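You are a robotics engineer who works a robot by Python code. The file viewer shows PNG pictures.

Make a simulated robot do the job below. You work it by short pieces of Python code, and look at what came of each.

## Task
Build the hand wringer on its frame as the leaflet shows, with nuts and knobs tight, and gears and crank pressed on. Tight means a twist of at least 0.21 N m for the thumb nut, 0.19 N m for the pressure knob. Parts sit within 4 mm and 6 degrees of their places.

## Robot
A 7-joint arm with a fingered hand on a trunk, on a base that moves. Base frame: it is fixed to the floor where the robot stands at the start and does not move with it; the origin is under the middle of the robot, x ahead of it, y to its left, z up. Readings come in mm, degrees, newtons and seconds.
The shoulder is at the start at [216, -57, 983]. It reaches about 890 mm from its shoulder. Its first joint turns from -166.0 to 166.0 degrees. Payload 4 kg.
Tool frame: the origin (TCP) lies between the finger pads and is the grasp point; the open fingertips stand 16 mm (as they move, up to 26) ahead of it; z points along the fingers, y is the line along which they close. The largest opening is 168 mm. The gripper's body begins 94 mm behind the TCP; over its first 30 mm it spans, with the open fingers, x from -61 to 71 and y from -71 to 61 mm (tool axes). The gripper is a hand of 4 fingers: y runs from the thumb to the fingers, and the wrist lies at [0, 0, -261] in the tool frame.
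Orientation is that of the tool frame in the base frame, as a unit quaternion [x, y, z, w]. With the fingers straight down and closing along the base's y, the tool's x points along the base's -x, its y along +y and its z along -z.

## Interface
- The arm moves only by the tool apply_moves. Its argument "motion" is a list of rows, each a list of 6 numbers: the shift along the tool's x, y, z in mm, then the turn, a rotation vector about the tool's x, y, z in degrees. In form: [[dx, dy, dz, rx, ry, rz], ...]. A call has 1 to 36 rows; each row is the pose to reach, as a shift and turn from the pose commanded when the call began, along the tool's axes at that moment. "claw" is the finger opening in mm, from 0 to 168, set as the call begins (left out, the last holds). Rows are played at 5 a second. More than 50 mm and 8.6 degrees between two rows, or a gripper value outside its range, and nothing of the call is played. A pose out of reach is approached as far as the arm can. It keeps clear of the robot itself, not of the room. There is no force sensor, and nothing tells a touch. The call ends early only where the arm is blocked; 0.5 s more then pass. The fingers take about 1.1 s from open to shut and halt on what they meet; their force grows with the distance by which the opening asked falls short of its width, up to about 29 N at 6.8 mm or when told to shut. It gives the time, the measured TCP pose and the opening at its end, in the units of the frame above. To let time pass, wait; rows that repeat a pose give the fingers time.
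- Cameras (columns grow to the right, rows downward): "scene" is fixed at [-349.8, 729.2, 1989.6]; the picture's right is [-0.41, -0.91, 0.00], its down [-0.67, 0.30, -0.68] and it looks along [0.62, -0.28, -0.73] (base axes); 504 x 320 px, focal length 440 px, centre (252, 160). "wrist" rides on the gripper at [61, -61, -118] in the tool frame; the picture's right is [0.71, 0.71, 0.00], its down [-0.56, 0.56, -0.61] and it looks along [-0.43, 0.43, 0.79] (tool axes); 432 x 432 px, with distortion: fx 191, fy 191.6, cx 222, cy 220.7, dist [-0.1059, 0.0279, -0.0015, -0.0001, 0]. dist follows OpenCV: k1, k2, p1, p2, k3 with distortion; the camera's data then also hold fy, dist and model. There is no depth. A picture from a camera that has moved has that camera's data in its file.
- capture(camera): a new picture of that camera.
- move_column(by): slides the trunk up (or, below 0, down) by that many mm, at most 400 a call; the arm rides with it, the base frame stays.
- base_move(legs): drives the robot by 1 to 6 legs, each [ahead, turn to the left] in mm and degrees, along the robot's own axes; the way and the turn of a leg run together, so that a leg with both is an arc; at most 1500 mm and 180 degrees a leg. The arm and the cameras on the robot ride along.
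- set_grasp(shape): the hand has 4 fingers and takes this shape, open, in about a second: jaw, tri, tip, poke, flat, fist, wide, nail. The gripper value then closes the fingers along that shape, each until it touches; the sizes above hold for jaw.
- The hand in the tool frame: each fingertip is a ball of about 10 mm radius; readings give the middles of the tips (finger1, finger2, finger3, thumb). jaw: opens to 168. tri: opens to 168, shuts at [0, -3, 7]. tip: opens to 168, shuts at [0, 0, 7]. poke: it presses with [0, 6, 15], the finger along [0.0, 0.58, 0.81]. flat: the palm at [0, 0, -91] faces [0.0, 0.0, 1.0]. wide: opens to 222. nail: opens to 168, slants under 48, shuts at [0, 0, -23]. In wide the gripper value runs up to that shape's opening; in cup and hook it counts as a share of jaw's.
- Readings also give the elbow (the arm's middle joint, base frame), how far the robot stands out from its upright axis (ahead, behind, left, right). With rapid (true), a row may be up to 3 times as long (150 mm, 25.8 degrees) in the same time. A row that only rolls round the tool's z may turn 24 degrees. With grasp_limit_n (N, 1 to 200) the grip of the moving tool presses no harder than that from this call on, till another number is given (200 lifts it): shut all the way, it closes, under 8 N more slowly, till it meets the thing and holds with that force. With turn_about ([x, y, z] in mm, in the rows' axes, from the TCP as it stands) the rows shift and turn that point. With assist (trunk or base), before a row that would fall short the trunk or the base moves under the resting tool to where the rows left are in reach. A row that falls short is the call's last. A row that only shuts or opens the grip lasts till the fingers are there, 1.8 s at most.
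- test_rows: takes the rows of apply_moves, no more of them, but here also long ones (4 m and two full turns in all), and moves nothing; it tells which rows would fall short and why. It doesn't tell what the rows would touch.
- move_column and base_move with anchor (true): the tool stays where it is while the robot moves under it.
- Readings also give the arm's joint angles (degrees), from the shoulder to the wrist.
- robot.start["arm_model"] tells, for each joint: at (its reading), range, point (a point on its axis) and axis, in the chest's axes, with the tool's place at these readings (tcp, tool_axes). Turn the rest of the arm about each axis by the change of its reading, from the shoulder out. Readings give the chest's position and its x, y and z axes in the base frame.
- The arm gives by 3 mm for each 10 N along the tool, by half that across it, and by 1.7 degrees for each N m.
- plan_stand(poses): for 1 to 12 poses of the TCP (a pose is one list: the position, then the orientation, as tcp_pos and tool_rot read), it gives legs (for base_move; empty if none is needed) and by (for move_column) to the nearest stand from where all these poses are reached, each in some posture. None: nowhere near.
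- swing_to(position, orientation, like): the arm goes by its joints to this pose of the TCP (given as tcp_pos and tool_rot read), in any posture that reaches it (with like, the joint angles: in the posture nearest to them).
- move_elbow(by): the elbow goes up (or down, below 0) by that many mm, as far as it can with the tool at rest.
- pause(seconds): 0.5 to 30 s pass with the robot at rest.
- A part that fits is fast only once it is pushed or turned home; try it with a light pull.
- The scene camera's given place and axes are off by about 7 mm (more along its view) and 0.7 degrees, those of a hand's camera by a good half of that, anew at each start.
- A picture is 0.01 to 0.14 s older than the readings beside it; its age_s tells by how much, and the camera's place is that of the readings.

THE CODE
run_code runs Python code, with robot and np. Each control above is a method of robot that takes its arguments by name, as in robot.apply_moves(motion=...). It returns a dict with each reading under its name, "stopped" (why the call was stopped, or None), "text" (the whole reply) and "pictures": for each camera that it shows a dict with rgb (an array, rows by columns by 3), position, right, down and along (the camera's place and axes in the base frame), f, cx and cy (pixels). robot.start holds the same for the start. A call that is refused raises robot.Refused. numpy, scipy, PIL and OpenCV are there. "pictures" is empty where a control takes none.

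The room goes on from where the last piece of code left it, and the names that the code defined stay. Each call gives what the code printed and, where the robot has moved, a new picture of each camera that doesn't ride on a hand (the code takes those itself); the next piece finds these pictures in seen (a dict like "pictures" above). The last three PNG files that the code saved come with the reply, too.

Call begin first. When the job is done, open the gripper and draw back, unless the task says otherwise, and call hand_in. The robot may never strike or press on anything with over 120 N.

Request:
begin()

```text
The code runs in /workdir/runs/start0.
clock: 0.0
tcp_pos: [301.3, 244.1, 1101.9]
tool_rot: [-0.001, 1.0, 0.0, 0.0]
grip_width: 167.7
shape: jaw
fingertips: [[92.5, -0.7, 7.3], [-0.1, 93.0, 7.4], [-92.5, -0.7, 6.9], [-0.3, -93.2, 6.9]]
joint angles: [20.1, -90.1, -1.3, 91.3, -19.4, 90.0, -0.6]
elbow: [227.5, -27.3, 1326.0]
trunk travel left (down, up): [-547.0, 43.0]
robot x, y, heading: [1.4, -1.5, -0.1]
stands out: [404.0, 255.0, 350.0, 267.0]
chest position: [0.6, 0.7, 1063.0]
chest axes: [[1.0, 0.0, 0.0], [0.0, 1.0, -0.0001], [0.0, 0.0001, 1.0]]
at 0 s; pictures: scene
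```

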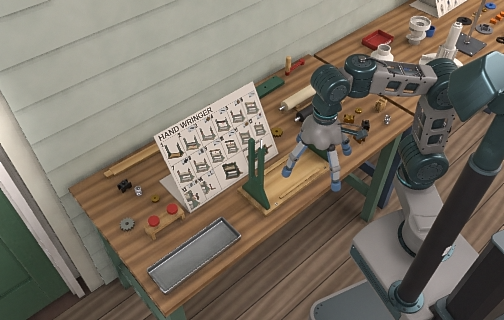

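```python
import json, os
from PIL import Image
s=robot.start
for k,v in s.items():
    if k not in('pictures',): print(k, v)
print({k:{kk:vv for kk,vv in v.items() if kk!='rgb'} for k,v in s['pictures'].items()})
r=robot.capture(camera='wrist')
print(r['text'])
print({k:{kk:vv for kk,vv in v.items() if kk!='rgb'} for k,v in r['pictures'].items()})
Image.fromarray(r['pictures']['wrist']['rgb']).resize((1296,1296),Image.LANCZOS).save('w.png')
Image.fromarray(s['pictures']['scene']['rgb']).resize((1512,960),Image.LANCZOS).save('s.png')
print(os.listdir('.'))
```

```text
stopped None
text clock: 0.0
tcp_pos: [301.3, 244.1, 1101.9]
tool_rot: [-0.001, 1.0, 0.0, 0.0]
grip_width: 167.7
shape: jaw
fingertips: [[92.5, -0.7, 7.3], [-0.1, 93.0, 7.4], [-92.5, -0.7, 6.9], [-0.3, -93.2, 6.9]]
joint angles: [20.1, -90.1, -1.3, 91.3, -19.4, 90.0, -0.6]
elbow: [227.5, -27.3, 1326.0]
trunk travel left (down, up): [-547.0, 43.0]
robot x, y, heading: [1.4, -1.5, -0.1]
stands out: [404.0, 255.0, 350.0, 267.0]
chest position: [0.6, 0.7, 1063.0]
chest axes: [[1.0, 0.0, 0.0], [0.0, 1.0, -0.0001], [0.0, 0.0001, 1.0]]
clock 0.0
tcp_pos [301.3, 244.1, 1101.9]
tool_rot [-0.001, 1.0, 0.0, 0.0]
grip_width 167.7
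shape jaw
fingertips [[92.5, -0.7, 7.3], [-0.1, 93.0, 7.4], [-92.5, -0.7, 6.9], [-0.3, -93.2, 6.9]]
joint angles [20.1, -90.1, -1.3, 91.3, -19.4, 90.0, -0.6]
elbow [227.5, -27.3, 1326.0]
trunk travel left (down, up) [-547.0, 43.0]
robot x, y, heading [1.4, -1.5, -0.1]
stands out [404.0, 255.0, 350.0, 267.0]
chest position [0.6, 0.7, 1063.0]
chest axes [[1.0, 0.0, 0.0], [0.0, 1.0, -0.0001], [0.0, 0.0001, 1.0]]
arm_model {'at': [20.12, -90.06, -1.3, 91.3, -19.44, 90.0, -0.62], 'range': [[-164.0, 164.0], [-135.0, 135.0], [-84.0, 118.0], [2.0, 147.0], [-84.0, 84.0], [-115.0, 115.0], [-172.0, 172.0]], 'point': [[60.0, -0.1, -159.7], [215.9, -57.2, -79.7], [215.9, -57.2, 0.1], [226.1, -29.0, 263.1], [298.7, 169.7, 299.0], [299.5, 244.5, 299.0], [299.5, 244.5, 229.0]], 'axis': [[0.0, 0.0001, -1.0], [0.0, 0.0001, -1.0], [-0.9393, 0.343, 0.0], [-0.9393, 0.343, 0.0], [0.0, 0.0, -1.0], [-0.9999, 0.0108, 0.0], [0.0, 0.0001, -1.0]], 'slides': [False, False, False, False, False, False, False], 'tcp': [299.5, 244.6, 38.3], 'tool_axes': [[-1.0, 0.0, 0.0], [0.0, 1.0, 0.0001], [0.0, 0.0001, -1.0]]}
{'scene': {'position': array([-349.8,  729.2, 1989.6]), 'right': array([-0.4123, -0.911 ,  0.    ]), 'down': array([-0.6694,  0.303 , -0.6783]), 'along': array([ 0.6179, -0.2797, -0.7348]), 'f': 439.6, 'cx': 252.0, 'cy': 160.0, 'age_s': 0.072}, 'wrist': {'position': array([ 238.1,  183. , 1218.7]), 'right': array([-7.073e-01,  7.069e-01, -5.000e-04]), 'down': array([0.5568, 0.5577, 0.6155]), 'along': array([ 0.4354,  0.4351, -0.7881]), 'f': 191.0, 'cx': 222.0, 'cy': 220.7, 'fy': 191.6, 'dist': array([-1.059e-01,  2.790e-02, -1.500e-03, -1.000e-04,  0.000e+00]), 'model': 'radial', 'age_s': 0.023}}
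taken
{'wrist': {'position': array([ 238.1,  183. , 1218.7]), 'right': array([-7.073e-01,  7.069e-01, -5.000e-04]), 'down': array([0.5568, 0.5577, 0.6155]), 'along': array([ 0.4354,  0.4351, -0.7881]), 'f': 191.0, 'cx': 222.0, 'cy': 220.7, 'fy': 191.6, 'dist': array([-1.059e-01,  2.790e-02, -1.500e-03, -1.000e-04,  0.000e+00]), 'model': 'radial', 'age_s': 0.023}}
['now.json', '.link', '.new', '.mark', 's.png', 'w.png', '.shown', 'printed.txt', 'pics']
at 0 s; pictures: w.png, s.png
```

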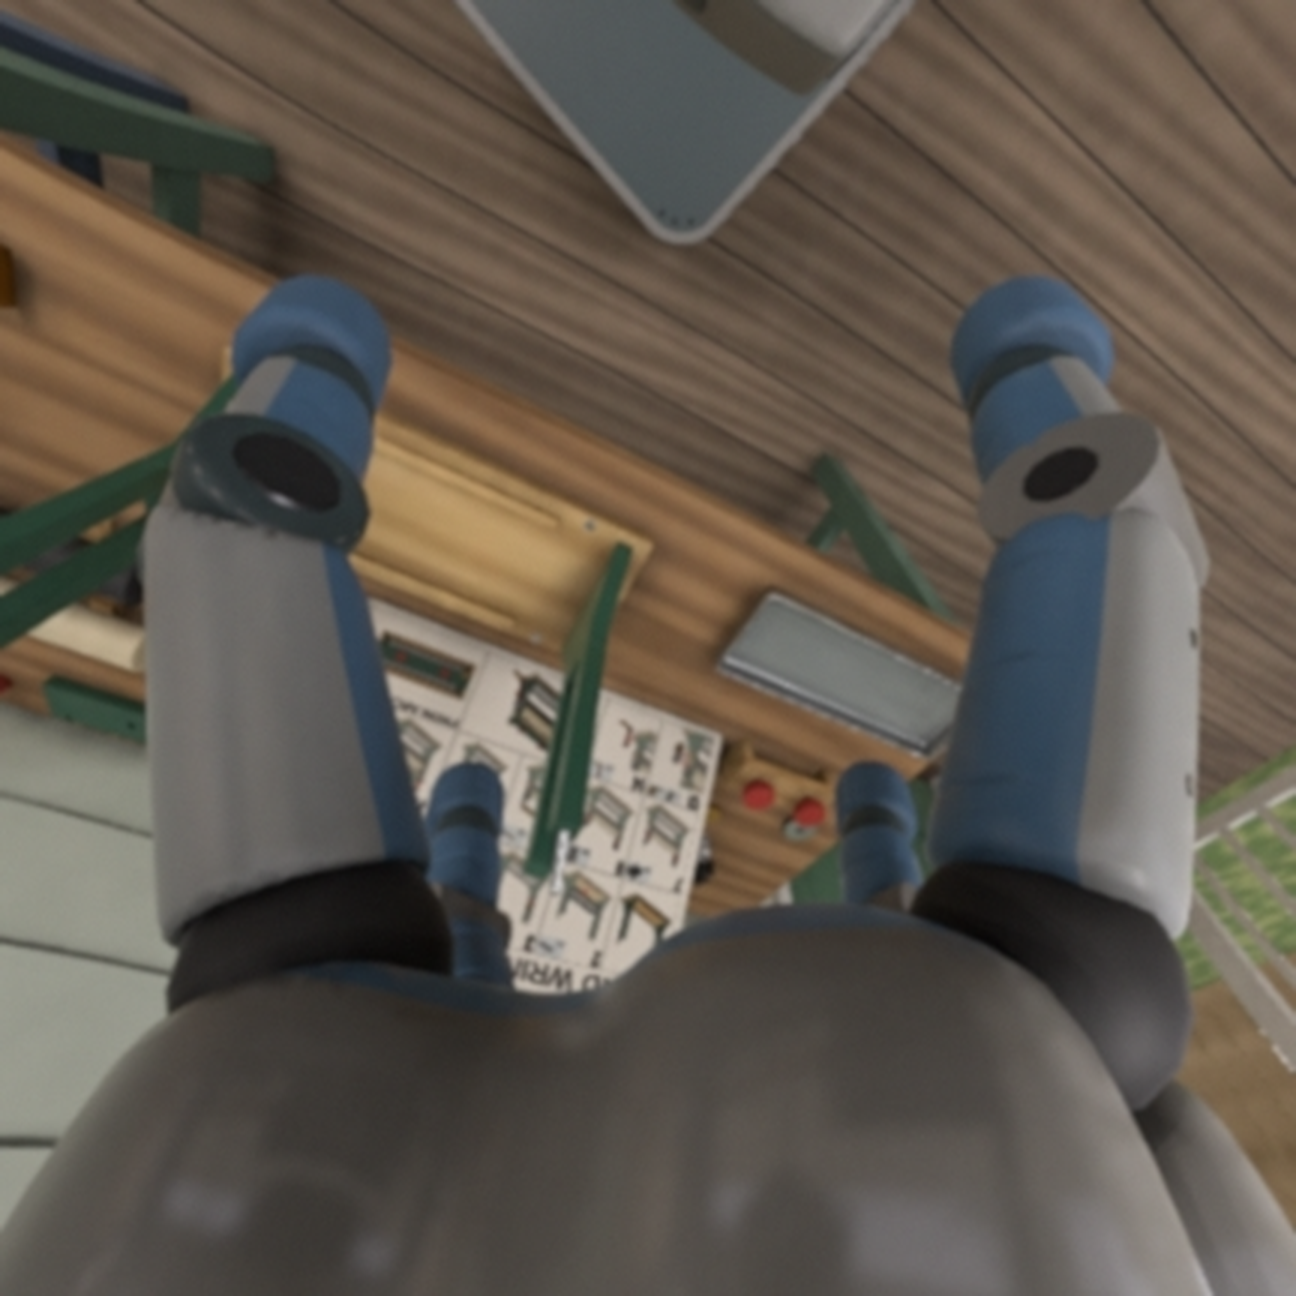

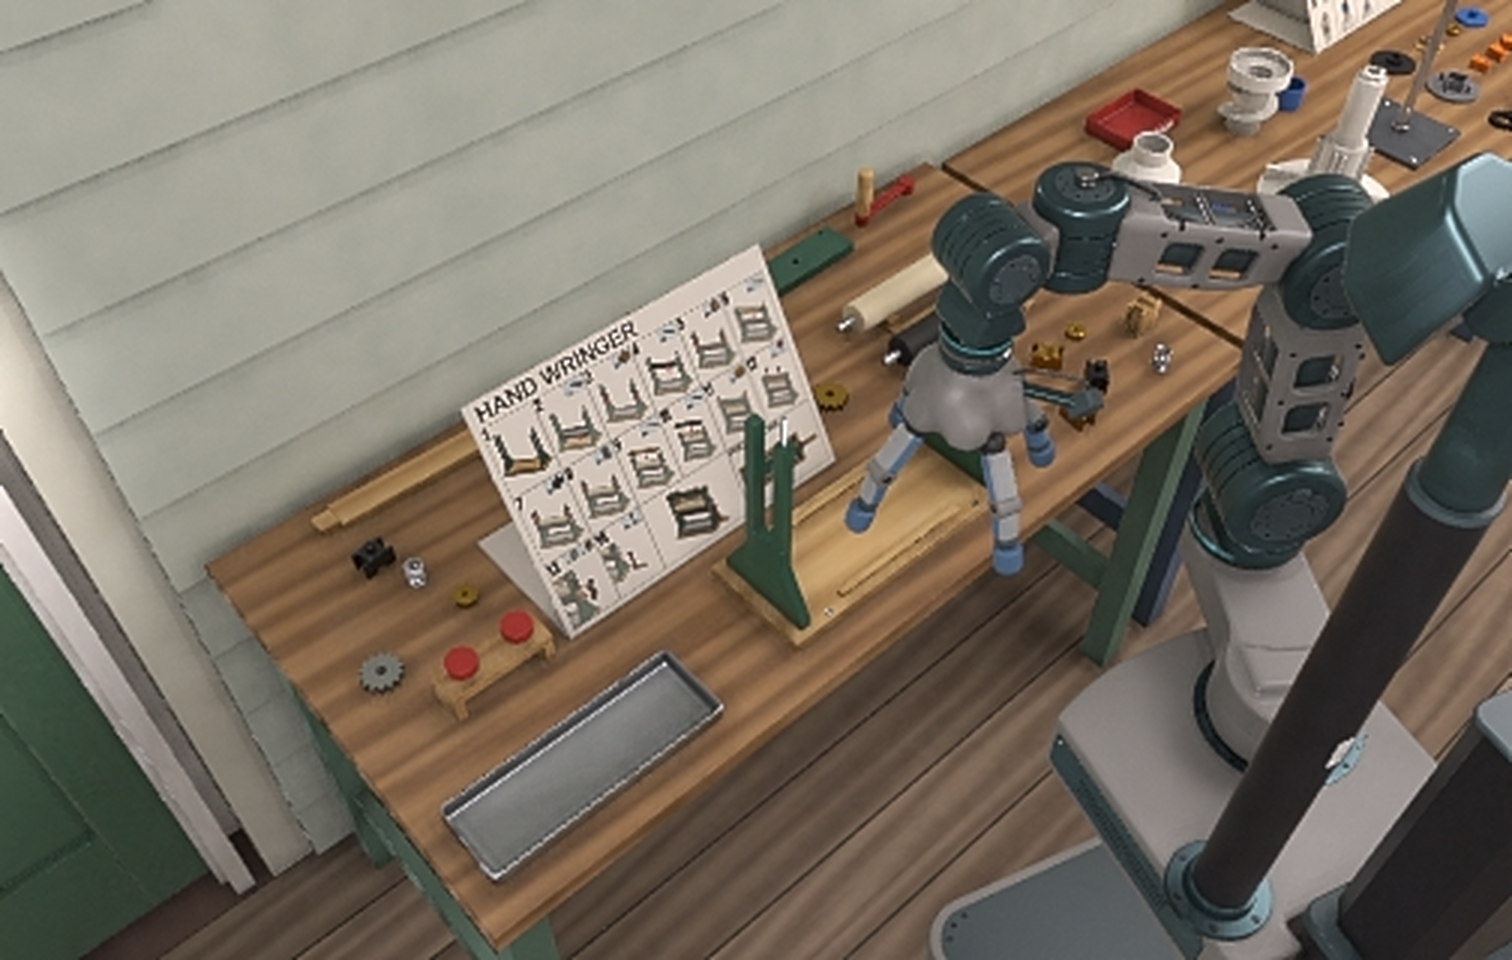

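```python
import time, cv2
from scipy.spatial.transform import Rotation as Rot
from PIL import ImageDraw
np.set_printoptions(precision=1,suppress=True,linewidth=160)
A=np.array
def unit(v): v=A(v,float); return v/np.linalg.norm(v)
def camR(p): return np.stack([p['right'],p['down'],p['along']],1)
def Kof(p): return A([[p['f'],0,p['cx']],[0,p.get('fy',p['f']),p['cy']],[0,0,1.]])
def ray(p,u,v):
    if 'dist' in p:
        xy=cv2.undistortPointsIter(A([[[u,v]]],float),Kof(p),A(p['dist'],float),None,None,(3,50,1e-9))[0,0]
    else: xy=[(u-p['cx'])/p['f'],(v-p['cy'])/p['f']]
    return A(p['position'],float),unit(camR(p)@A([xy[0],xy[1],1]))
def proj(p,P):
    P=np.atleast_2d(A(P,float)); c=(P-p['position'])@camR(p)
    uv,_=cv2.projectPoints(c.reshape(-1,1,3),np.zeros(3),np.zeros(3),Kof(p),A(p.get('dist',np.zeros(5)),float))
    return uv.reshape(-1,2)
def onz(p,u,v,z):
    o,d=ray(p,u,v); return o+d*(z-o[2])/d[2]
def tri(obs):
    M=np.zeros((3,3));b=np.zeros(3);rs=[]
    for p,u,v in obs:
        o,d=ray(p,u,v);Q=np.eye(3)-np.outer(d,d);M+=Q;b+=Q@o;rs.append((o,Q))
    X=np.linalg.solve(M,b)
    return X,A([np.linalg.norm(Q@(X-o)) for o,Q in rs])
S0=s['pictures']['scene'];W0=r['pictures']['wrist']
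def q(u,v,k=3): return ((u+.5)/k-.5,(v+.5)/k-.5)
for n,a,b in [('tray c1',(665,652),(772,592)),('tray c2',(722,707),(772,592)),('tray c1b',(665,652),(718,663)),('base corner',(800,642),(653,546)),('screw',(828,611),(590,525)),('red1',(517,626),(758,795)),('red2',(461,661),(808,812)),('stud',(785,420),(557,890)),('leaf bl',(571,636),(724,733))]:
    print(n,tri([(S0,*q(*a)),(W0,*q(*b))]))
```

```text
tray c1 (array([400.2, 457.4, 802. ]), array([52.8, 52.8]))
tray c2 (array([366.7, 438.3, 784.4]), array([10.6, 10.6]))
tray c1b (array([459.4, 467.7, 778.6]), array([12.5, 12.5]))
base corner (array([405. , 328.8, 793.2]), array([9.1, 9.1]))
screw (array([429.6, 280.8, 791.9]), array([10.7, 10.7]))
red1 (array([532.9, 612.6, 816.9]), array([11.6, 11.6]))
red2 (array([513.4, 680.6, 815.6]), array([12.2, 12.2]))
stud (array([ 470.3,  327.5, 1073.7]), array([10.3, 10.3]))
leaf bl (array([529.4, 555.2, 766.4]), array([14.5, 14.5]))
at 0 s; pictures: none, as the robot has not moved
```

```python
class St: pass
G=St(); G.last=s; G.p=A(s['tcp_pos'],float); G.R=Rot.from_quat(s['tool_rot']).as_matrix(); G.pics={}
def meas(r=None):
    r=r or G.last
    return A(r['tcp_pos'],float),Rot.from_quat(r['tool_rot']).as_matrix()
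def sync(): G.p,G.R=meas()
def upd(r):
    if 'tcp_pos' in r: G.last=r
    return r
def rep(tag=''):
    r=G.last;p,R=meas()
    print(tag,'t=%.1f'%r['clock'],'tcp',p,'err',p-G.p,'rerr',np.round(np.degrees(Rot.from_matrix(R@G.R.T).as_rotvec()),2),'w',r['grip_width'],'stop',r['stopped'],'J',A(r['joint angles']))
def rel(p,R,p0=None,R0=None):
    if p0 is None: p0,R0=G.p,G.R
    return list(R0.T@(A(p)-p0))+list(np.degrees(Rot.from_matrix(R0.T@R).as_rotvec()))
def interp(p0,R0,p1,R1,step=40,astep=7.5):
    rv=Rot.from_matrix(R0.T@R1).as_rotvec()
    n=max(1,int(np.ceil(max(np.linalg.norm(p1-p0)/step,np.degrees(np.linalg.norm(rv))/astep)-1e-9)))
    return [(p0+(p1-p0)*i/n,R0@Rot.from_rotvec(rv*i/n).as_matrix()) for i in range(1,n+1)]
def play(poses,claw=None,**kw):
    while poses:
        ch,poses=poses[:36],poses[36:]
        rows=[[float(x) for x in rel(p,R)] for p,R in ch]
        k=dict(kw)
        if claw is not None: k['claw']=float(claw)
        r=upd(robot.apply_moves(motion=rows,**k))
        G.p,G.R=A(ch[-1][0],float),ch[-1][1]
        if r['stopped'] or 'short' in r['text']:
            print('!!',r['text']); sync(); return False
    return True
def go(p=None,R=None,claw=None,step=40,astep=7.5,hold=0,**kw):
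    p=G.p if p is None else A(p,float); R=G.R if R is None else R
    ps=interp(G.p,G.R,p,R,step,astep); ps+= [ps[-1]]*hold
    return play(ps,claw,**kw)
def test(*poses):
    r=robot.test_rows(motion=[[float(x) for x in rel(p,R)] for p,R in poses]); return r['text']
def Rzy(z,y):
    z=unit(z);y=A(y,float);y=unit(y-z*(y@z));return np.stack([np.cross(y,z),y,z],1)
def Rdown(az): # az: direction of tool y in base, degrees from +x
    return Rzy([0,0,-1],[np.cos(np.radians(az)),np.sin(np.radians(az)),0])
def rot(ax,deg): return Rot.from_rotvec(unit(ax)*np.radians(deg)).as_matrix()
p0,R0=meas(s)
CT=R0.T@(W0['position']-p0); CR=R0.T@camR(W0)
print(CT,CR.round(3).tolist())
def cap(name=None,cam='wrist'):
    p=robot.capture(camera=cam)['pictures'][cam]; p=dict(p); p['tool']=meas()
    if name: G.pics[name]=p
    return p
def show(p,fn='w.png',k=3,box=None,rot180=False,pts=None,grid=False,gam=1):
    im=p['rgb'] if isinstance(p,dict) else p
    if gam!=1: im=(255*(im/255.)**gam).astype(np.uint8)
    im=Image.fromarray(im); x0=y0=0
    if box: im=im.crop(box); x0,y0=box[:2]
    w,h=im.size
    im=im.resize((int(w*k),int(h*k)),Image.LANCZOS); d=ImageDraw.Draw(im)
    if grid:
        g=grid if grid is not True else 20
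        for u in range(-(-x0//g)*g,x0+w,g):
            X=(u-x0+.5)*k; d.line([X,0,X,8],fill='yellow'); d.text((X+2,8),str(u),fill='yellow')
            for v in range(-(-y0//g)*g,y0+h,g):
                Y=(v-y0+.5)*k; d.ellipse([X-1,Y-1,X+1,Y+1],fill='cyan')
        for v in range(-(-y0//g)*g,y0+h,g):
            Y=(v-y0+.5)*k; d.line([0,Y,8,Y],fill='yellow'); d.text((10,Y-5),str(v),fill='yellow')
    if pts is not None:
        for u,v in pts:
            X=(u-x0+.5)*k;Y=(v-y0+.5)*k; d.line([X-5,Y,X+5,Y],fill='magenta'); d.line([X,Y-5,X,Y+5],fill='magenta')
    if rot180: im=im.rotate(180)
    im.save(fn); return im
def lookpose(cam,target,up,off=15):
    # camera at cam; target seen 'off' degrees above the picture's centre; up = picture's up
    d=unit(A(target,float)-A(cam,float)); dn=-A(up,float); dn=unit(dn-d*(dn@d)); rt=np.cross(dn,d)
    C=np.stack([rt,dn,d],1)@rot([1,0,0],-off)
    U,_,Vt=np.linalg.svd(C@CR.T); R=U@Vt
    return A(cam,float)-R@CT,R
print(test((G.p+[0,0,100],G.R)))
print(test((A([500,244,1200]),G.R)))
print(test((A([500,550,1200]),G.R)))
print(test((A([600,700,1000]),G.R)))
print(test((A([600,-100,1000]),G.R)))
```

```text
[  63.3  -61.  -116.8] [[0.706, -0.558, -0.436], [0.708, 0.557, 0.434], [0.0, -0.616, 0.788]]
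every row is in reach
fingertips at the last pose, as now bent (base frame): [[207.0, 245.0, 1194.0], [300.0, 338.0, 1194.0], [393.0, 245.0, 1194.0], [300.0, 152.0, 1194.0]]
every row is in reach
fingertips at the last pose, as now bent (base frame): [[405.0, 244.0, 1192.0], [498.0, 337.0, 1192.0], [591.0, 244.0, 1192.0], [498.0, 151.0, 1192.0]]
would fall short: row 1 (row 1: joint 6 at its end (1 is at the shoulder); short by 136.0 mm and 0.0 degrees; no clear posture reaches the last pose from here; with assist the robot looks for a place from which the rows are in reach)
fingertips at the last pose, as now bent (base frame): [[406.0, 550.0, 1192.0], [499.0, 643.0, 1192.0], [592.0, 550.0, 1192.0], [499.0, 457.0, 1192.0]]
would fall short: row 1 (row 1: the arm can't take that pose from this posture; short by 221.0 mm and 0.0 degrees; no clear posture reaches the last pose from here; with assist the robot looks for a place from which the rows are in reach)
fingertips at the last pose, as now bent (base frame): [[506.0, 700.0, 992.0], [599.0, 793.0, 992.0], [692.0, 700.0, 992.0], [599.0, 607.0, 992.0]]
every row is in reach
fingertips at the last pose, as now bent (base frame): [[505.0, -100.0, 992.0], [598.0, -7.0, 992.0], [691.0, -100.0, 992.0], [598.0, -193.0, 992.0]]
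at 0 s; pictures: scene
```

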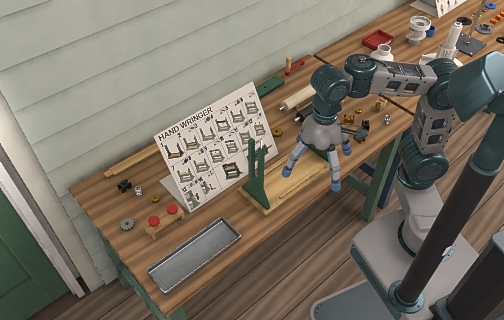

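```python
for n,a in [('bench FL',(497,948)),('bench BL',(205,568)),('bench BR',(932,163)),('bench FR',(1245,345)),('leaf bl',(571,636)),('leaf br',(835,460)),('gear grey',(381,672)),('nut',(466,595)),('spring',(414,572)),('blk',(373,556)),('board end',(320,525)),('crank',(890,200)),('bar',(820,255)),('gear',(830,396)),('wood',(1143,315)),('spring2',(1161,358)),('base fl',(800,645)),('base bl',(712,572))]:
    print(n,onz(S0,*q(*a),770))
G.p=A([300,244.6,1101.5]);G.R=Rdown(90)
go([300,244.6,1220]);rep()
go([400,200,1220],Rdown(45));rep()
p=cap('ov1');show(p,rot180=True)
print(p['position'],p['tool'][1].T@(p['position']-p['tool'][0]))
```

```text
bench FL [228.3 738.2 770. ]
bench BL [817.8 919.4 770. ]
bench BR [1197.2 -282.   770. ]
bench FR [ 630.4 -459.6  770. ]
leaf bl [544.7 556.1 770. ]
leaf br [668.  159.1 770. ]
gear grey [585.  764.2 770. ]
nut [650.9 648.5 770. ]
spring [709.6 695.1 770. ]
blk [753.9 733.6 770. ]
board end [829.2 781.2 770. ]
crank [1135.7 -171.9  770. ]
bar [1055.8  -10.5  770. ]
gear [776.5 112.1 770. ]
wood [ 742.2 -368.4  770. ]
spring2 [ 656.4 -336.9  770. ]
base fl [426.2 324.6 770. ]
base bl [564.2 373.9 770. ]
 t=1.5 tcp [ 299.6  244.6 1218.7] err [-0.4  0.  -1.3] rerr [0.  0.  0.1] w 167.7 stop None J [  5.1 -78.9  -2.6  67.9   0.1 114.6 -16.3]
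 t=3.2 tcp [ 398.6  199.4 1220. ] err [-1.4 -0.6  0. ] rerr [-0.1 -0.1 -0. ] w 167.7 stop None J [  6.4 -57.8   0.1  64.6  -0.1 115.5   6.6]
[ 311.5  199.8 1337.6] [  61.5  -61.5 -117.7]
at 3 s; pictures: scene, w.png
```

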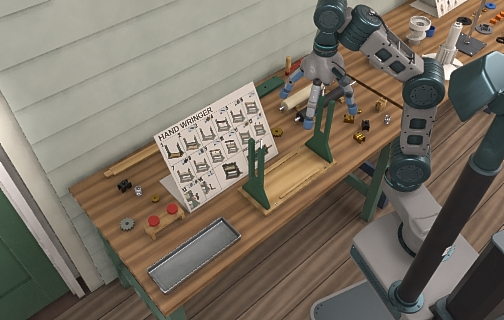

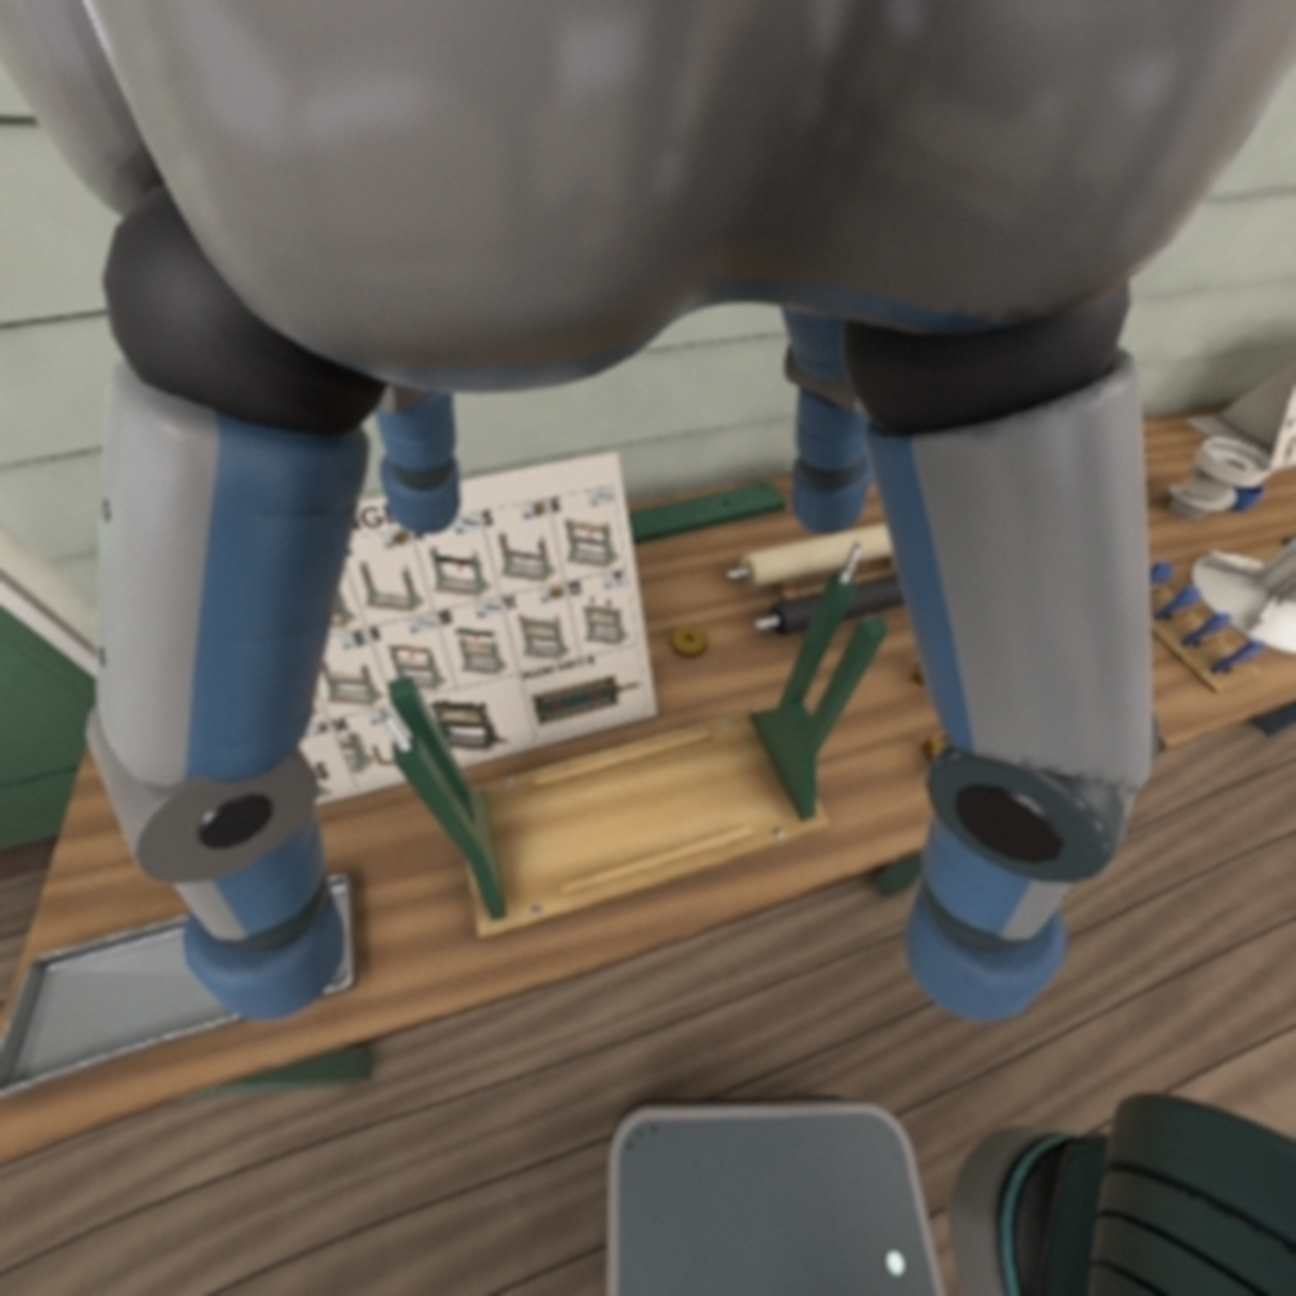

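```python
CT=A([61,-61,-118.]); 
rt=unit([1,1,0]); al=unit([-0.435,0.435,0.788]); CR=np.stack([rt,np.cross(al,rt),al],1)
go([380,330,1200],Rdown(63.5));rep()
p=cap('ov2');show(p,'a.png',grid=True)
go([500,120,1200],Rdown(63.5));rep()
p=cap('ov3');show(p,'b.png',grid=True)
```

```text
t=4.6 tcp [ 376.9  331.3 1200.3] err [-3.1  1.3  0.3] rerr [-0.1  0.1  0. ] w 167.7 stop None J [ -9.3 -53.9  13.5  52.1  -0.1 114.6  -0.2]
 t=6.4 tcp [ 498.1  119.9 1199.3] err [-1.9 -0.1 -0.7] rerr [0.  0.1 0. ] w 167.7 stop None J [ 16.  -46.6   8.1  59.6   0.2 112.4 -33.2]
at 6 s; pictures: scene, a.png, b.png
```

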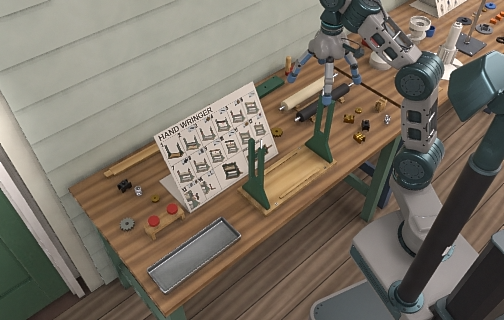

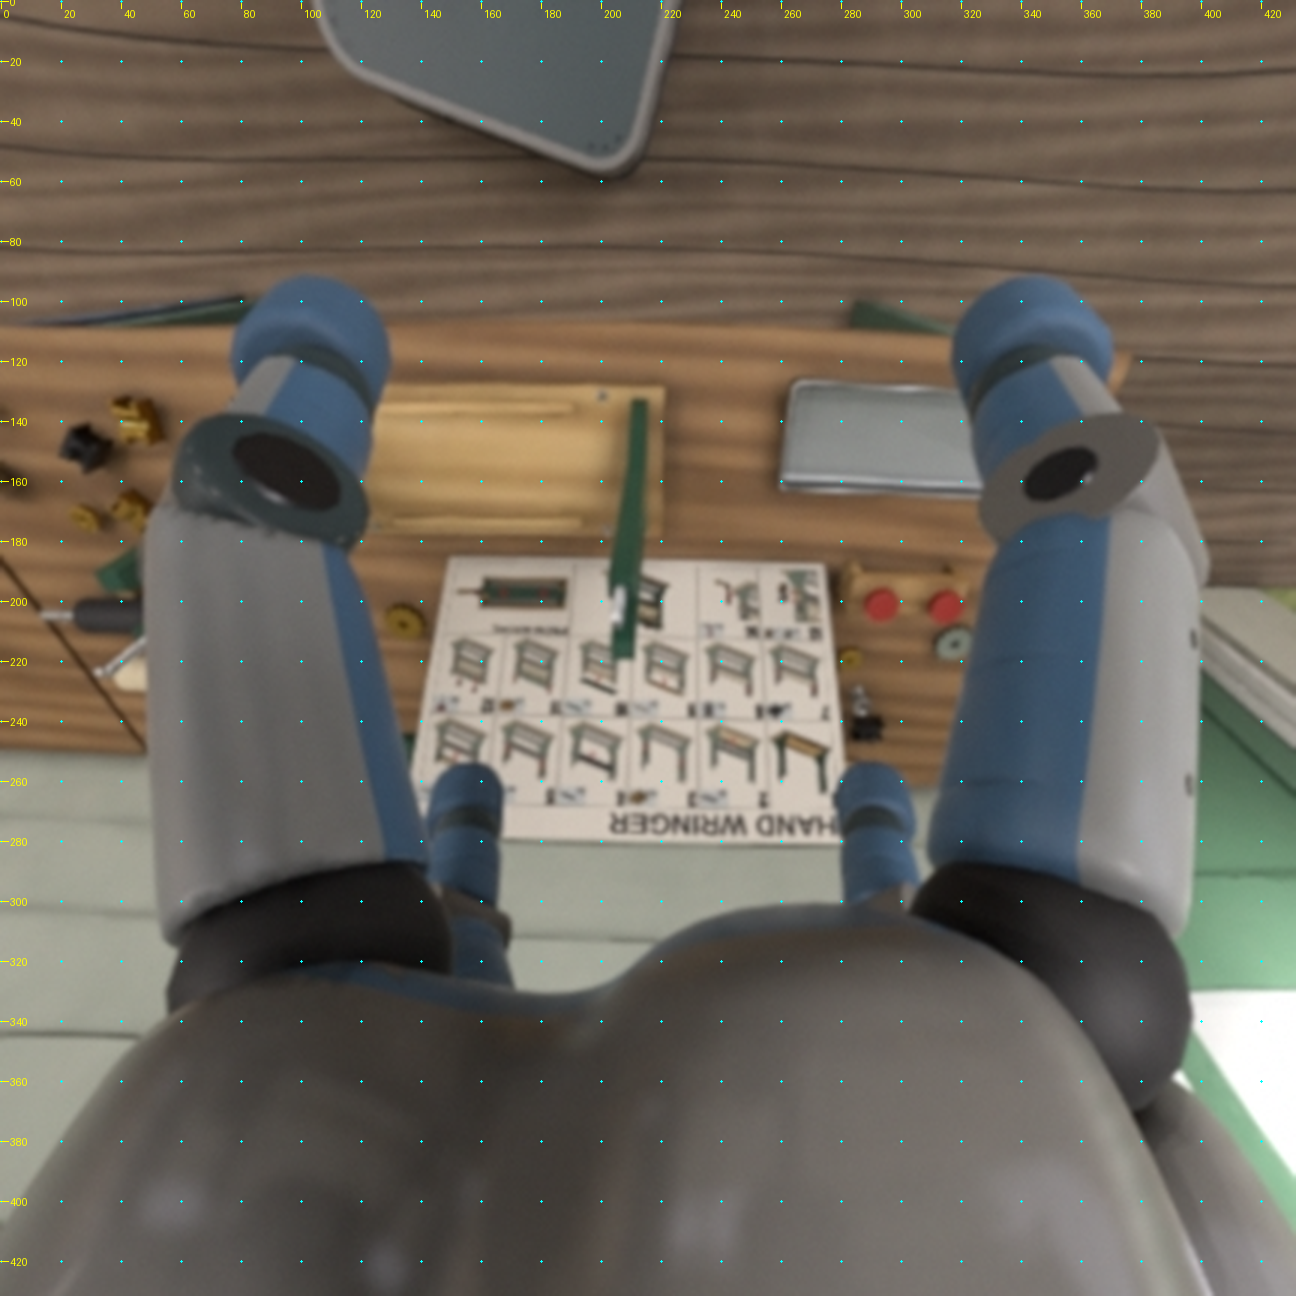

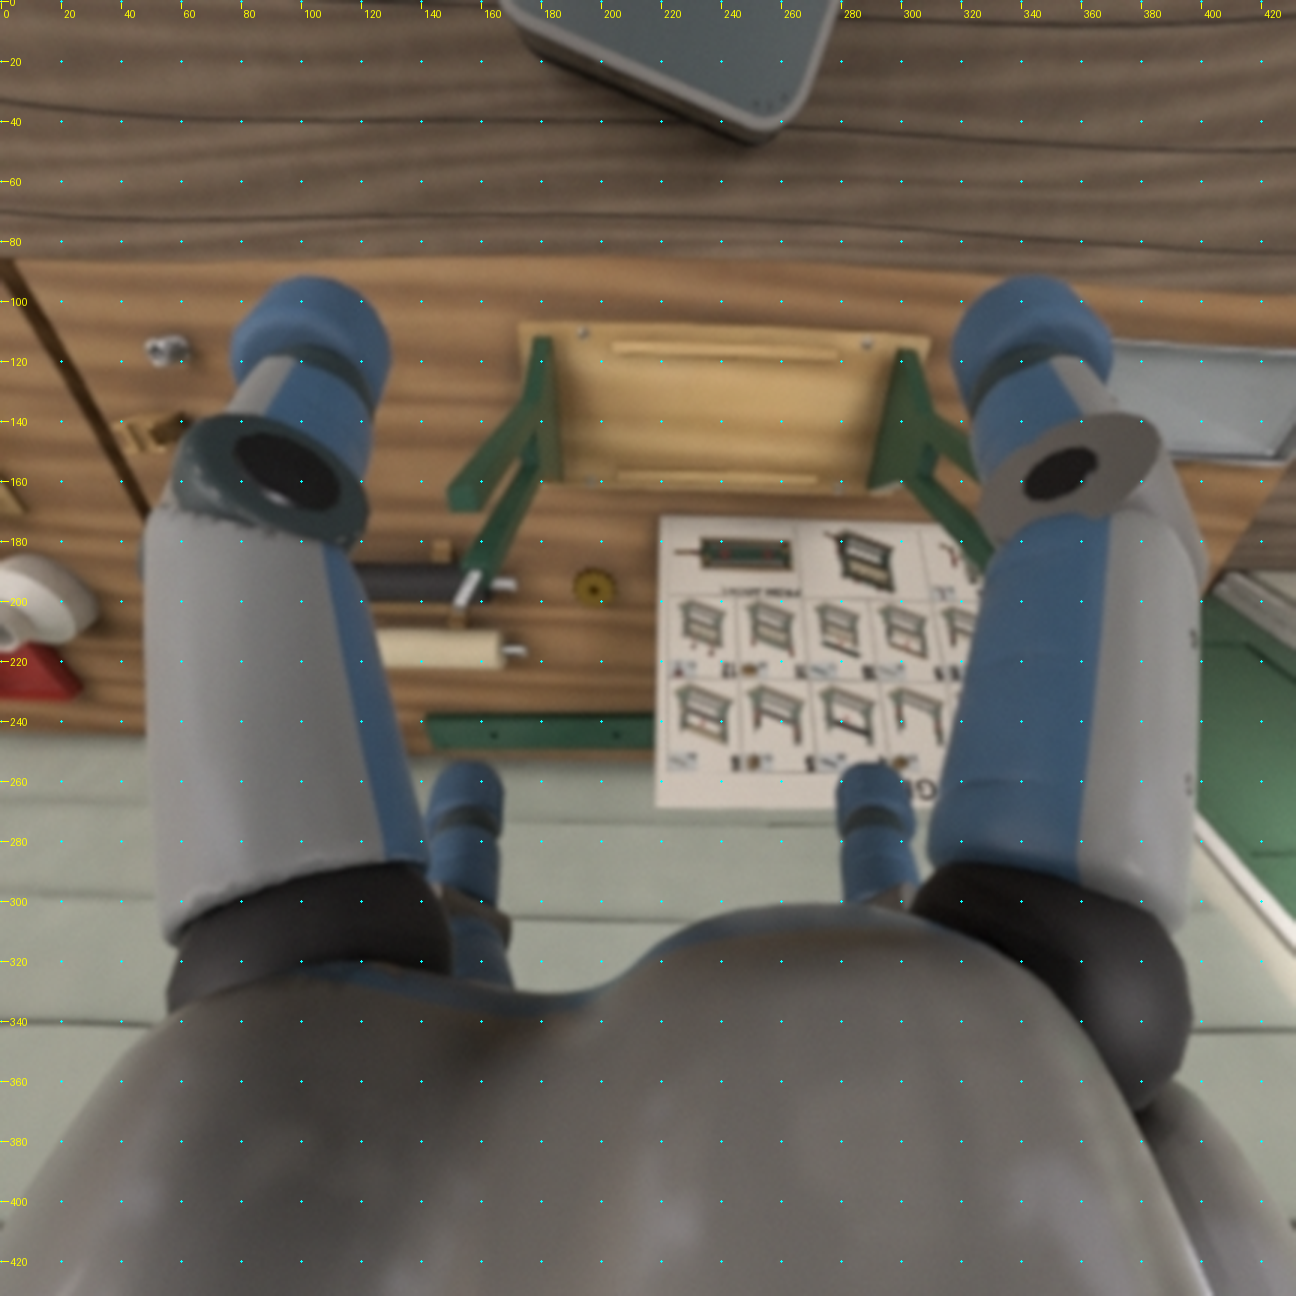

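```python
P=G.pics
def qr(u,v): return q(1295-u,1295-v)
pts={
'base FL':[(P['ov1'],*qr(478,937)),(P['ov2'],*q(665,387)),(P['ov3'],*q(930,339)),(W0,*q(653,546))],
'base FR':[(P['ov1'],*qr(828,822)),(P['ov3'],*q(518,322))],
'screw FL':[(P['ov1'],*qr(537,909)),(P['ov2'],*q(602,396)),(P['ov3'],*q(867,344)),(W0,*q(590,525))],
'screw FR':[(P['ov1'],*qr(777,833)),(P['ov3'],*q(584,332))],
'screw BL':[(P['ov1'],*qr(512,781)),(P['ov2'],*q(606,531)),(P['ov3'],*q(838,488)),(W0,*q(536,638))],
'leaf BR':[(P['ov1'],*qr(657,714)),(P['ov2'],*q(449,557)),(P['ov3'],*q(660,516))],
'leaf TR':[(P['ov1'],*qr(619,452)),(P['ov3'],*q(655,806))],
'leaf BL':[(P['ov2'],*q(826,564)),(W0,*q(724,733))],
'stud R top':[(P['ov1'],*qr(857,546)),(P['ov2'],*q(97,674)),(P['ov3'],*q(459,606))],
'stud L top':[(P['ov1'],*qr(389,711)),(P['ov2'],*q(617,622)),(W0,*q(557,890))],
'gear':[(P['ov1'],*qr(688,639)),(P['ov2'],*q(403,621)),(P['ov3'],*q(594,590))],
'red1':[(P['ov2'],*q(881,604)),(W0,*q(758,795))],
}
X={}
for n,o in pts.items():
    X[n],e=tri(o);print(n,X[n],e)
d=X['screw FR']-X['screw FL'];print(np.degrees(np.arctan2(d[1],d[0]))+90)
```

```text
base FL [406.3 337.1 756.5] [2.7 1.3 1.7 3.2]
base FR [516.7 -15.3 743.6] [1.7 1.7]
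screw FL [430.8 284.1 758.5] [1.6 1.  1.1 2.1]
screw FR [505.9  42.7 745.6] [0.7 0.7]
screw BL [559.6 322.8 759.1] [1.2 1.2 1.9 1.7]
leaf BR [653.9 163.1 739.4] [1.8 1.3 0.7]
leaf TR [ 800.5  208.6 1000.6] [0.4 0.4]
leaf BL [531.5 574.  733.4] [1.2 1.2]
stud R top [ 595.5   39.6 1070.2] [2.7 1.6 1.3]
stud L top [ 466.2  331.9 1064.3] [1.7 1.9 0.4]
gear [761.2 118.3 743.2] [2.5 2.6 1.6]
red1 [527.5 621.  802.1] [1.8 1.8]
17.279351461201003
at 6 s; pictures: none, as the robot has not moved
```

```python
FO=A([531.,186,0]); FA=17.3
def setF(o,a):
    global FO,FA,FM,U,V,Z
    FO=A([o[0],o[1],0.]);FA=a;a=np.radians(a)
    U=A([np.sin(a),-np.cos(a),0]);V=A([np.cos(a),np.sin(a),0]);Z=A([0,0,1.]);FM=np.stack([U,V,Z],1)
setF(FO,FA)
def F(u,v=None,z=None): return FO+FM@(A(u,float) if v is None else A([u,v,z],float))
def toF(P): return (A(P,float)-FO)@FM
for n in X: print(n,toF(X[n]))
SL=V*0.5+Z*0.866; LN=-V*0.866+Z*0.5
def Lp(a,b): return F(-370,110,738)+a*U+b*SL
def handsph(w=168,shape='jaw'):
    S=[]
    for i,d in enumerate([(1,0),(0,1),(-1,0),(0,-1)]):
        r=w/2+10
        if shape in('tip','nail') and i in(0,2): r=124
        for t in np.linspace(0,1,7):
            rr=42+(r-42)*t+ 10*np.sin(np.pi*t)
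            S.append([d[0]*rr,d[1]*rr,-100+107*t,16-5*t])
    S+=[[0,0,-130,62],[61,-61,-125,25],[45,-45,-160,25],[0,0,-190,45],[0,0,-261,62]]
    return A(S,float)
def dbox(P,lo,hi):
    d=np.maximum(A(lo)-P,P-A(hi)); return np.linalg.norm(np.maximum(d,0),axis=1)+np.minimum(d.max(1),0)
OBS={'postL':([-162,-36,740],[-143,36,1072]),'postR':([143,-36,740],[162,36,1072]),'footL':([-162,-72,740],[-143,72,830]),'footR':([143,-72,740],[162,72,830]),'base':([-180,-78,700],[180,78,762]),'table':([-700,-140,0],[700,520,738]),'wall':([-3000,520,0],[3000,900,3000])}
def clear(p,R,w=168,shape='jaw',skip=()):
    S=handsph(w,shape);C=p+S[:,:3]@R.T;Cf=toF(C);o={}
    for n,(lo,hi) in OBS.items():
        if n not in skip: o[n]=(dbox(Cf,lo,hi)-S[:,3]).min()
    Cl=(C-Lp(0,0))@np.stack([U,SL,LN],1)
    o['leaf']=(dbox(Cl,[0,0,-5],[430,304,0])-S[:,3]).min()
    n=min(o,key=o.get);return round(o[n],1),n
def pathclear(way,w=168,shape='jaw',start=None,skip=()):
    p0,R0=start or (G.p,G.R);out=[]
    for p,R in way:
        out.append(min(clear(a,b,w,shape,skip) for a,b in interp(p0,R0,A(p,float),R,8,3)));p0,R0=A(p,float),R
    return out
def Rcam(z,fwd):
    # tool z given; fwd = direction from the camera's side to the opposite side
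    z=unit(z);f=A(fwd,float);f=unit(f-z*(f@z));s_=np.cross(f,z)
    y=(f+s_)/np.sqrt(2);x=np.cross(y,z);return np.stack([x,y,z],1)
print(Rcam([0,0,-1],[1,0,0])-Rdown(45))
def leafpose(a,b,tilt=40,marg=25,look=20,yaw=0):
    # tool tilted 'tilt' from vertical; target seen 'look' deg inward from tool z
    z=rot(SL,yaw)@(-Z*np.cos(np.radians(tilt))+V*np.sin(np.radians(tilt)));R=Rcam(z,SL+V)
    f=R@unit([-1,1,0]);d=z*np.cos(np.radians(look))+f*np.sin(np.radians(look))
    for D in range(120,500,3):
        p=Lp(a,b)-d*D-R@CT
        if clear(p,R)[0]>=marg: return p,R,D
    return p,R,D
for a in (395,330):
  for b in (225,140,50):
    for tilt in (30,45,60):
        p,R,D=leafpose(a,b,tilt,look=10);print(a,b,tilt,toF(p),D,clear(p,R),test((p,R))[:60].replace('\n',' '))
```

```text
base FL [-181.4  -74.2  756.5]
base FR [188.  -73.5 743.6]
screw FL [-123.5  -66.5  758.5]
screw FR [129.4 -66.6 745.6]
screw BL [-122.1   68.   759.1]
leaf BR [ 58.4 110.5 739.4]
leaf TR [  58.5  264.  1000.6]
leaf BL [-370.3  115.9  733.4]
stud R top [ 158.9   18.  1070.2]
stud L top [-158.6  -18.5 1064.3]
gear [133.1 199.7 743.2]
red1 [-416.4  126.   802.1]
[[ 0. -0.  0.]
 [-0.  0.  0.]
 [ 0.  0.  0.]]
395 225 30 [  25.   250.1 1000.2] 165 (np.float64(25.9), 'leaf') every row is in reach fingertips at the last pose, as now be
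395 225 45 [  25.   231.8 1005.1] 165 (np.float64(27.5), 'leaf') every row is in reach fingertips at the last pose, as now be
395 225 60 [  25.   212.8 1005. ] 165 (np.float64(26.5), 'leaf') every row is in reach fingertips at the last pose, as now be
395 140 30 [ 25.  161.4 981.7] 237 (np.float64(27.1), 'leaf') every row is in reach fingertips at the last pose, as now be
395 140 45 [ 25.  162.2 950.4] 198 (np.float64(26.0), 'leaf') every row is in reach fingertips at the last pose, as now be
395 140 60 [ 25.  170.3 931.4] 165 (np.float64(26.5), 'leaf') every row is in reach fingertips at the last pose, as now be
395 50 30 [ 25.  116.4 903.8] 237 (np.float64(27.1), 'leaf') every row is in reach fingertips at the last pose, as now be
395 50 45 [ 25.  117.2 872.4] 198 (np.float64(26.0), 'leaf') every row is in reach fingertips at the last pose, as now be
395 50 60 [ 25.  125.3 853.4] 165 (np.float64(25.4), 'base') every row is in reach fingertips at the last pose, as now be
330 225 30 [ -40.   250.1 1000.2] 165 (np.float64(25.9), 'leaf') every row is in reach fingertips at the last pose, as now be
330 225 45 [ -40.   231.8 1005.1] 165 (np.float64(27.5), 'leaf') every row is in reach fingertips at the last pose, as now be
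330 225 60 [ -40.   212.8 1005. ] 165 (np.float64(26.5), 'leaf') every row is in reach fingertips at the last pose, as now be
330 140 30 [-40.  161.4 981.7] 237 (np.float64(27.1), 'leaf') every row is in reach fingertips at the last pose, as now be
330 140 45 [-40.  162.2 950.4] 198 (np.float64(26.0), 'leaf') every row is in reach fingertips at the last pose, as now be
330 140 60 [-40.  170.3 931.4] 165 (np.float64(26.5), 'leaf') every row is in reach fingertips at the last pose, as now be
330 50 30 [-40.  116.4 903.8] 237 (np.float64(27.1), 'leaf') every row is in reach fingertips at the last pose, as now be
330 50 45 [-40.  117.2 872.4] 198 (np.float64(25.7), 'footL') every row is in reach fingertips at the last pose, as now be
330 50 60 [-40.  125.3 853.4] 165 (np.float64(25.4), 'base') every row is in reach fingertips at the last pose, as now be
at 6 s; pictures: scene
```

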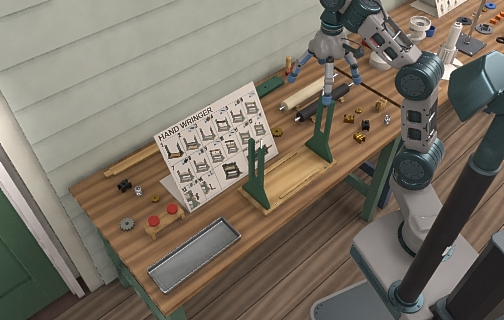

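```python
OBS.update({'postL':([-169,-36,740],[-148,36,1072]),'postR':([148,-36,740],[169,36,1072]),'footL':([-169,-72,740],[-148,72,830]),'footR':([148,-72,740],[169,72,830])})
def rectify(p,o,e1,e2,r1,r2,k=4,interp_=cv2.INTER_LANCZOS4):
    a=np.arange(r1[0],r1[1],1/k);b=np.arange(r2[1],r2[0],-1/k)
    aa,bb=np.meshgrid(a,b);Pw=o+aa[...,None]*e1+bb[...,None]*e2
    uv=fproj(p,Pw.reshape(-1,3)).reshape(aa.shape+(2,)).astype(np.float32)
    return cv2.remap(p['rgb'],uv[...,0],uv[...,1],interp_)
def fproj(p,Pw):
    c=(np.atleast_2d(Pw)-p['position'])@camR(p);zz=np.maximum(c[:,2],1e-3);x=c[:,0]/zz;y=c[:,1]/zz
    if 'dist' in p:
        k1,k2,p1,p2,k3=p['dist'];r2=x*x+y*y;g=1+k1*r2+k2*r2*r2
        x,y=x*g+2*p1*x*y+p2*(r2+2*x*x),y*g+p1*(r2+2*y*y)+2*p2*x*y
    return np.clip(np.stack([p['f']*x+p['cx'],p.get('fy',p['f'])*y+p['cy']],1),-1e4,1e4)
def sharpen(im,s=3,a=1.0):
    f=im.astype(np.float32);return np.clip(f+a*(f-cv2.GaussianBlur(f,(0,0),s)),0,255).astype(np.uint8)
def leafshow(p,a,b,fn,w=90,h=70,k=7):
    im=rectify(p,Lp(0,0),U,SL,(a-w,a+w),(b-h,b+h),k);Image.fromarray(sharpen(im,k*1.0,1.0)).save(fn)
p1,R1,D=leafpose(355,215,58,look=8)
way=[(F(-15,120,1180),R1),(p1+LN*60,R1),(p1,R1)]
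print(pathclear(way),test(*way))
for w_ in way: go(*w_)
rep();print(toF(G.last['elbow']))
p=cap('L1');show(p,'a.png',rot180=True);leafshow(p,355,215,'b.png')
```

```text
[(np.float64(85.1), 'postL'), (np.float64(72.9), 'postL'), (np.float64(27.5), 'leaf')] every row is in reach
fingertips at the last pose, as now bent (base frame): [[682.0, 318.0, 942.0], [748.0, 339.0, 1054.0], [787.0, 213.0, 1054.0], [721.0, 192.0, 942.0]]
 t=11.6 tcp [ 728.8  264.4 1003.7] err [-0.7  0.9  1.8] rerr [-0.1  0.1  0. ] w 167.7 stop None J [-39.4  24.1  15.7 116.   -1.7  -9.6 -46.3]
[ -22.7 -245.9 1306. ]
at 12 s; pictures: scene, a.png, b.png
```

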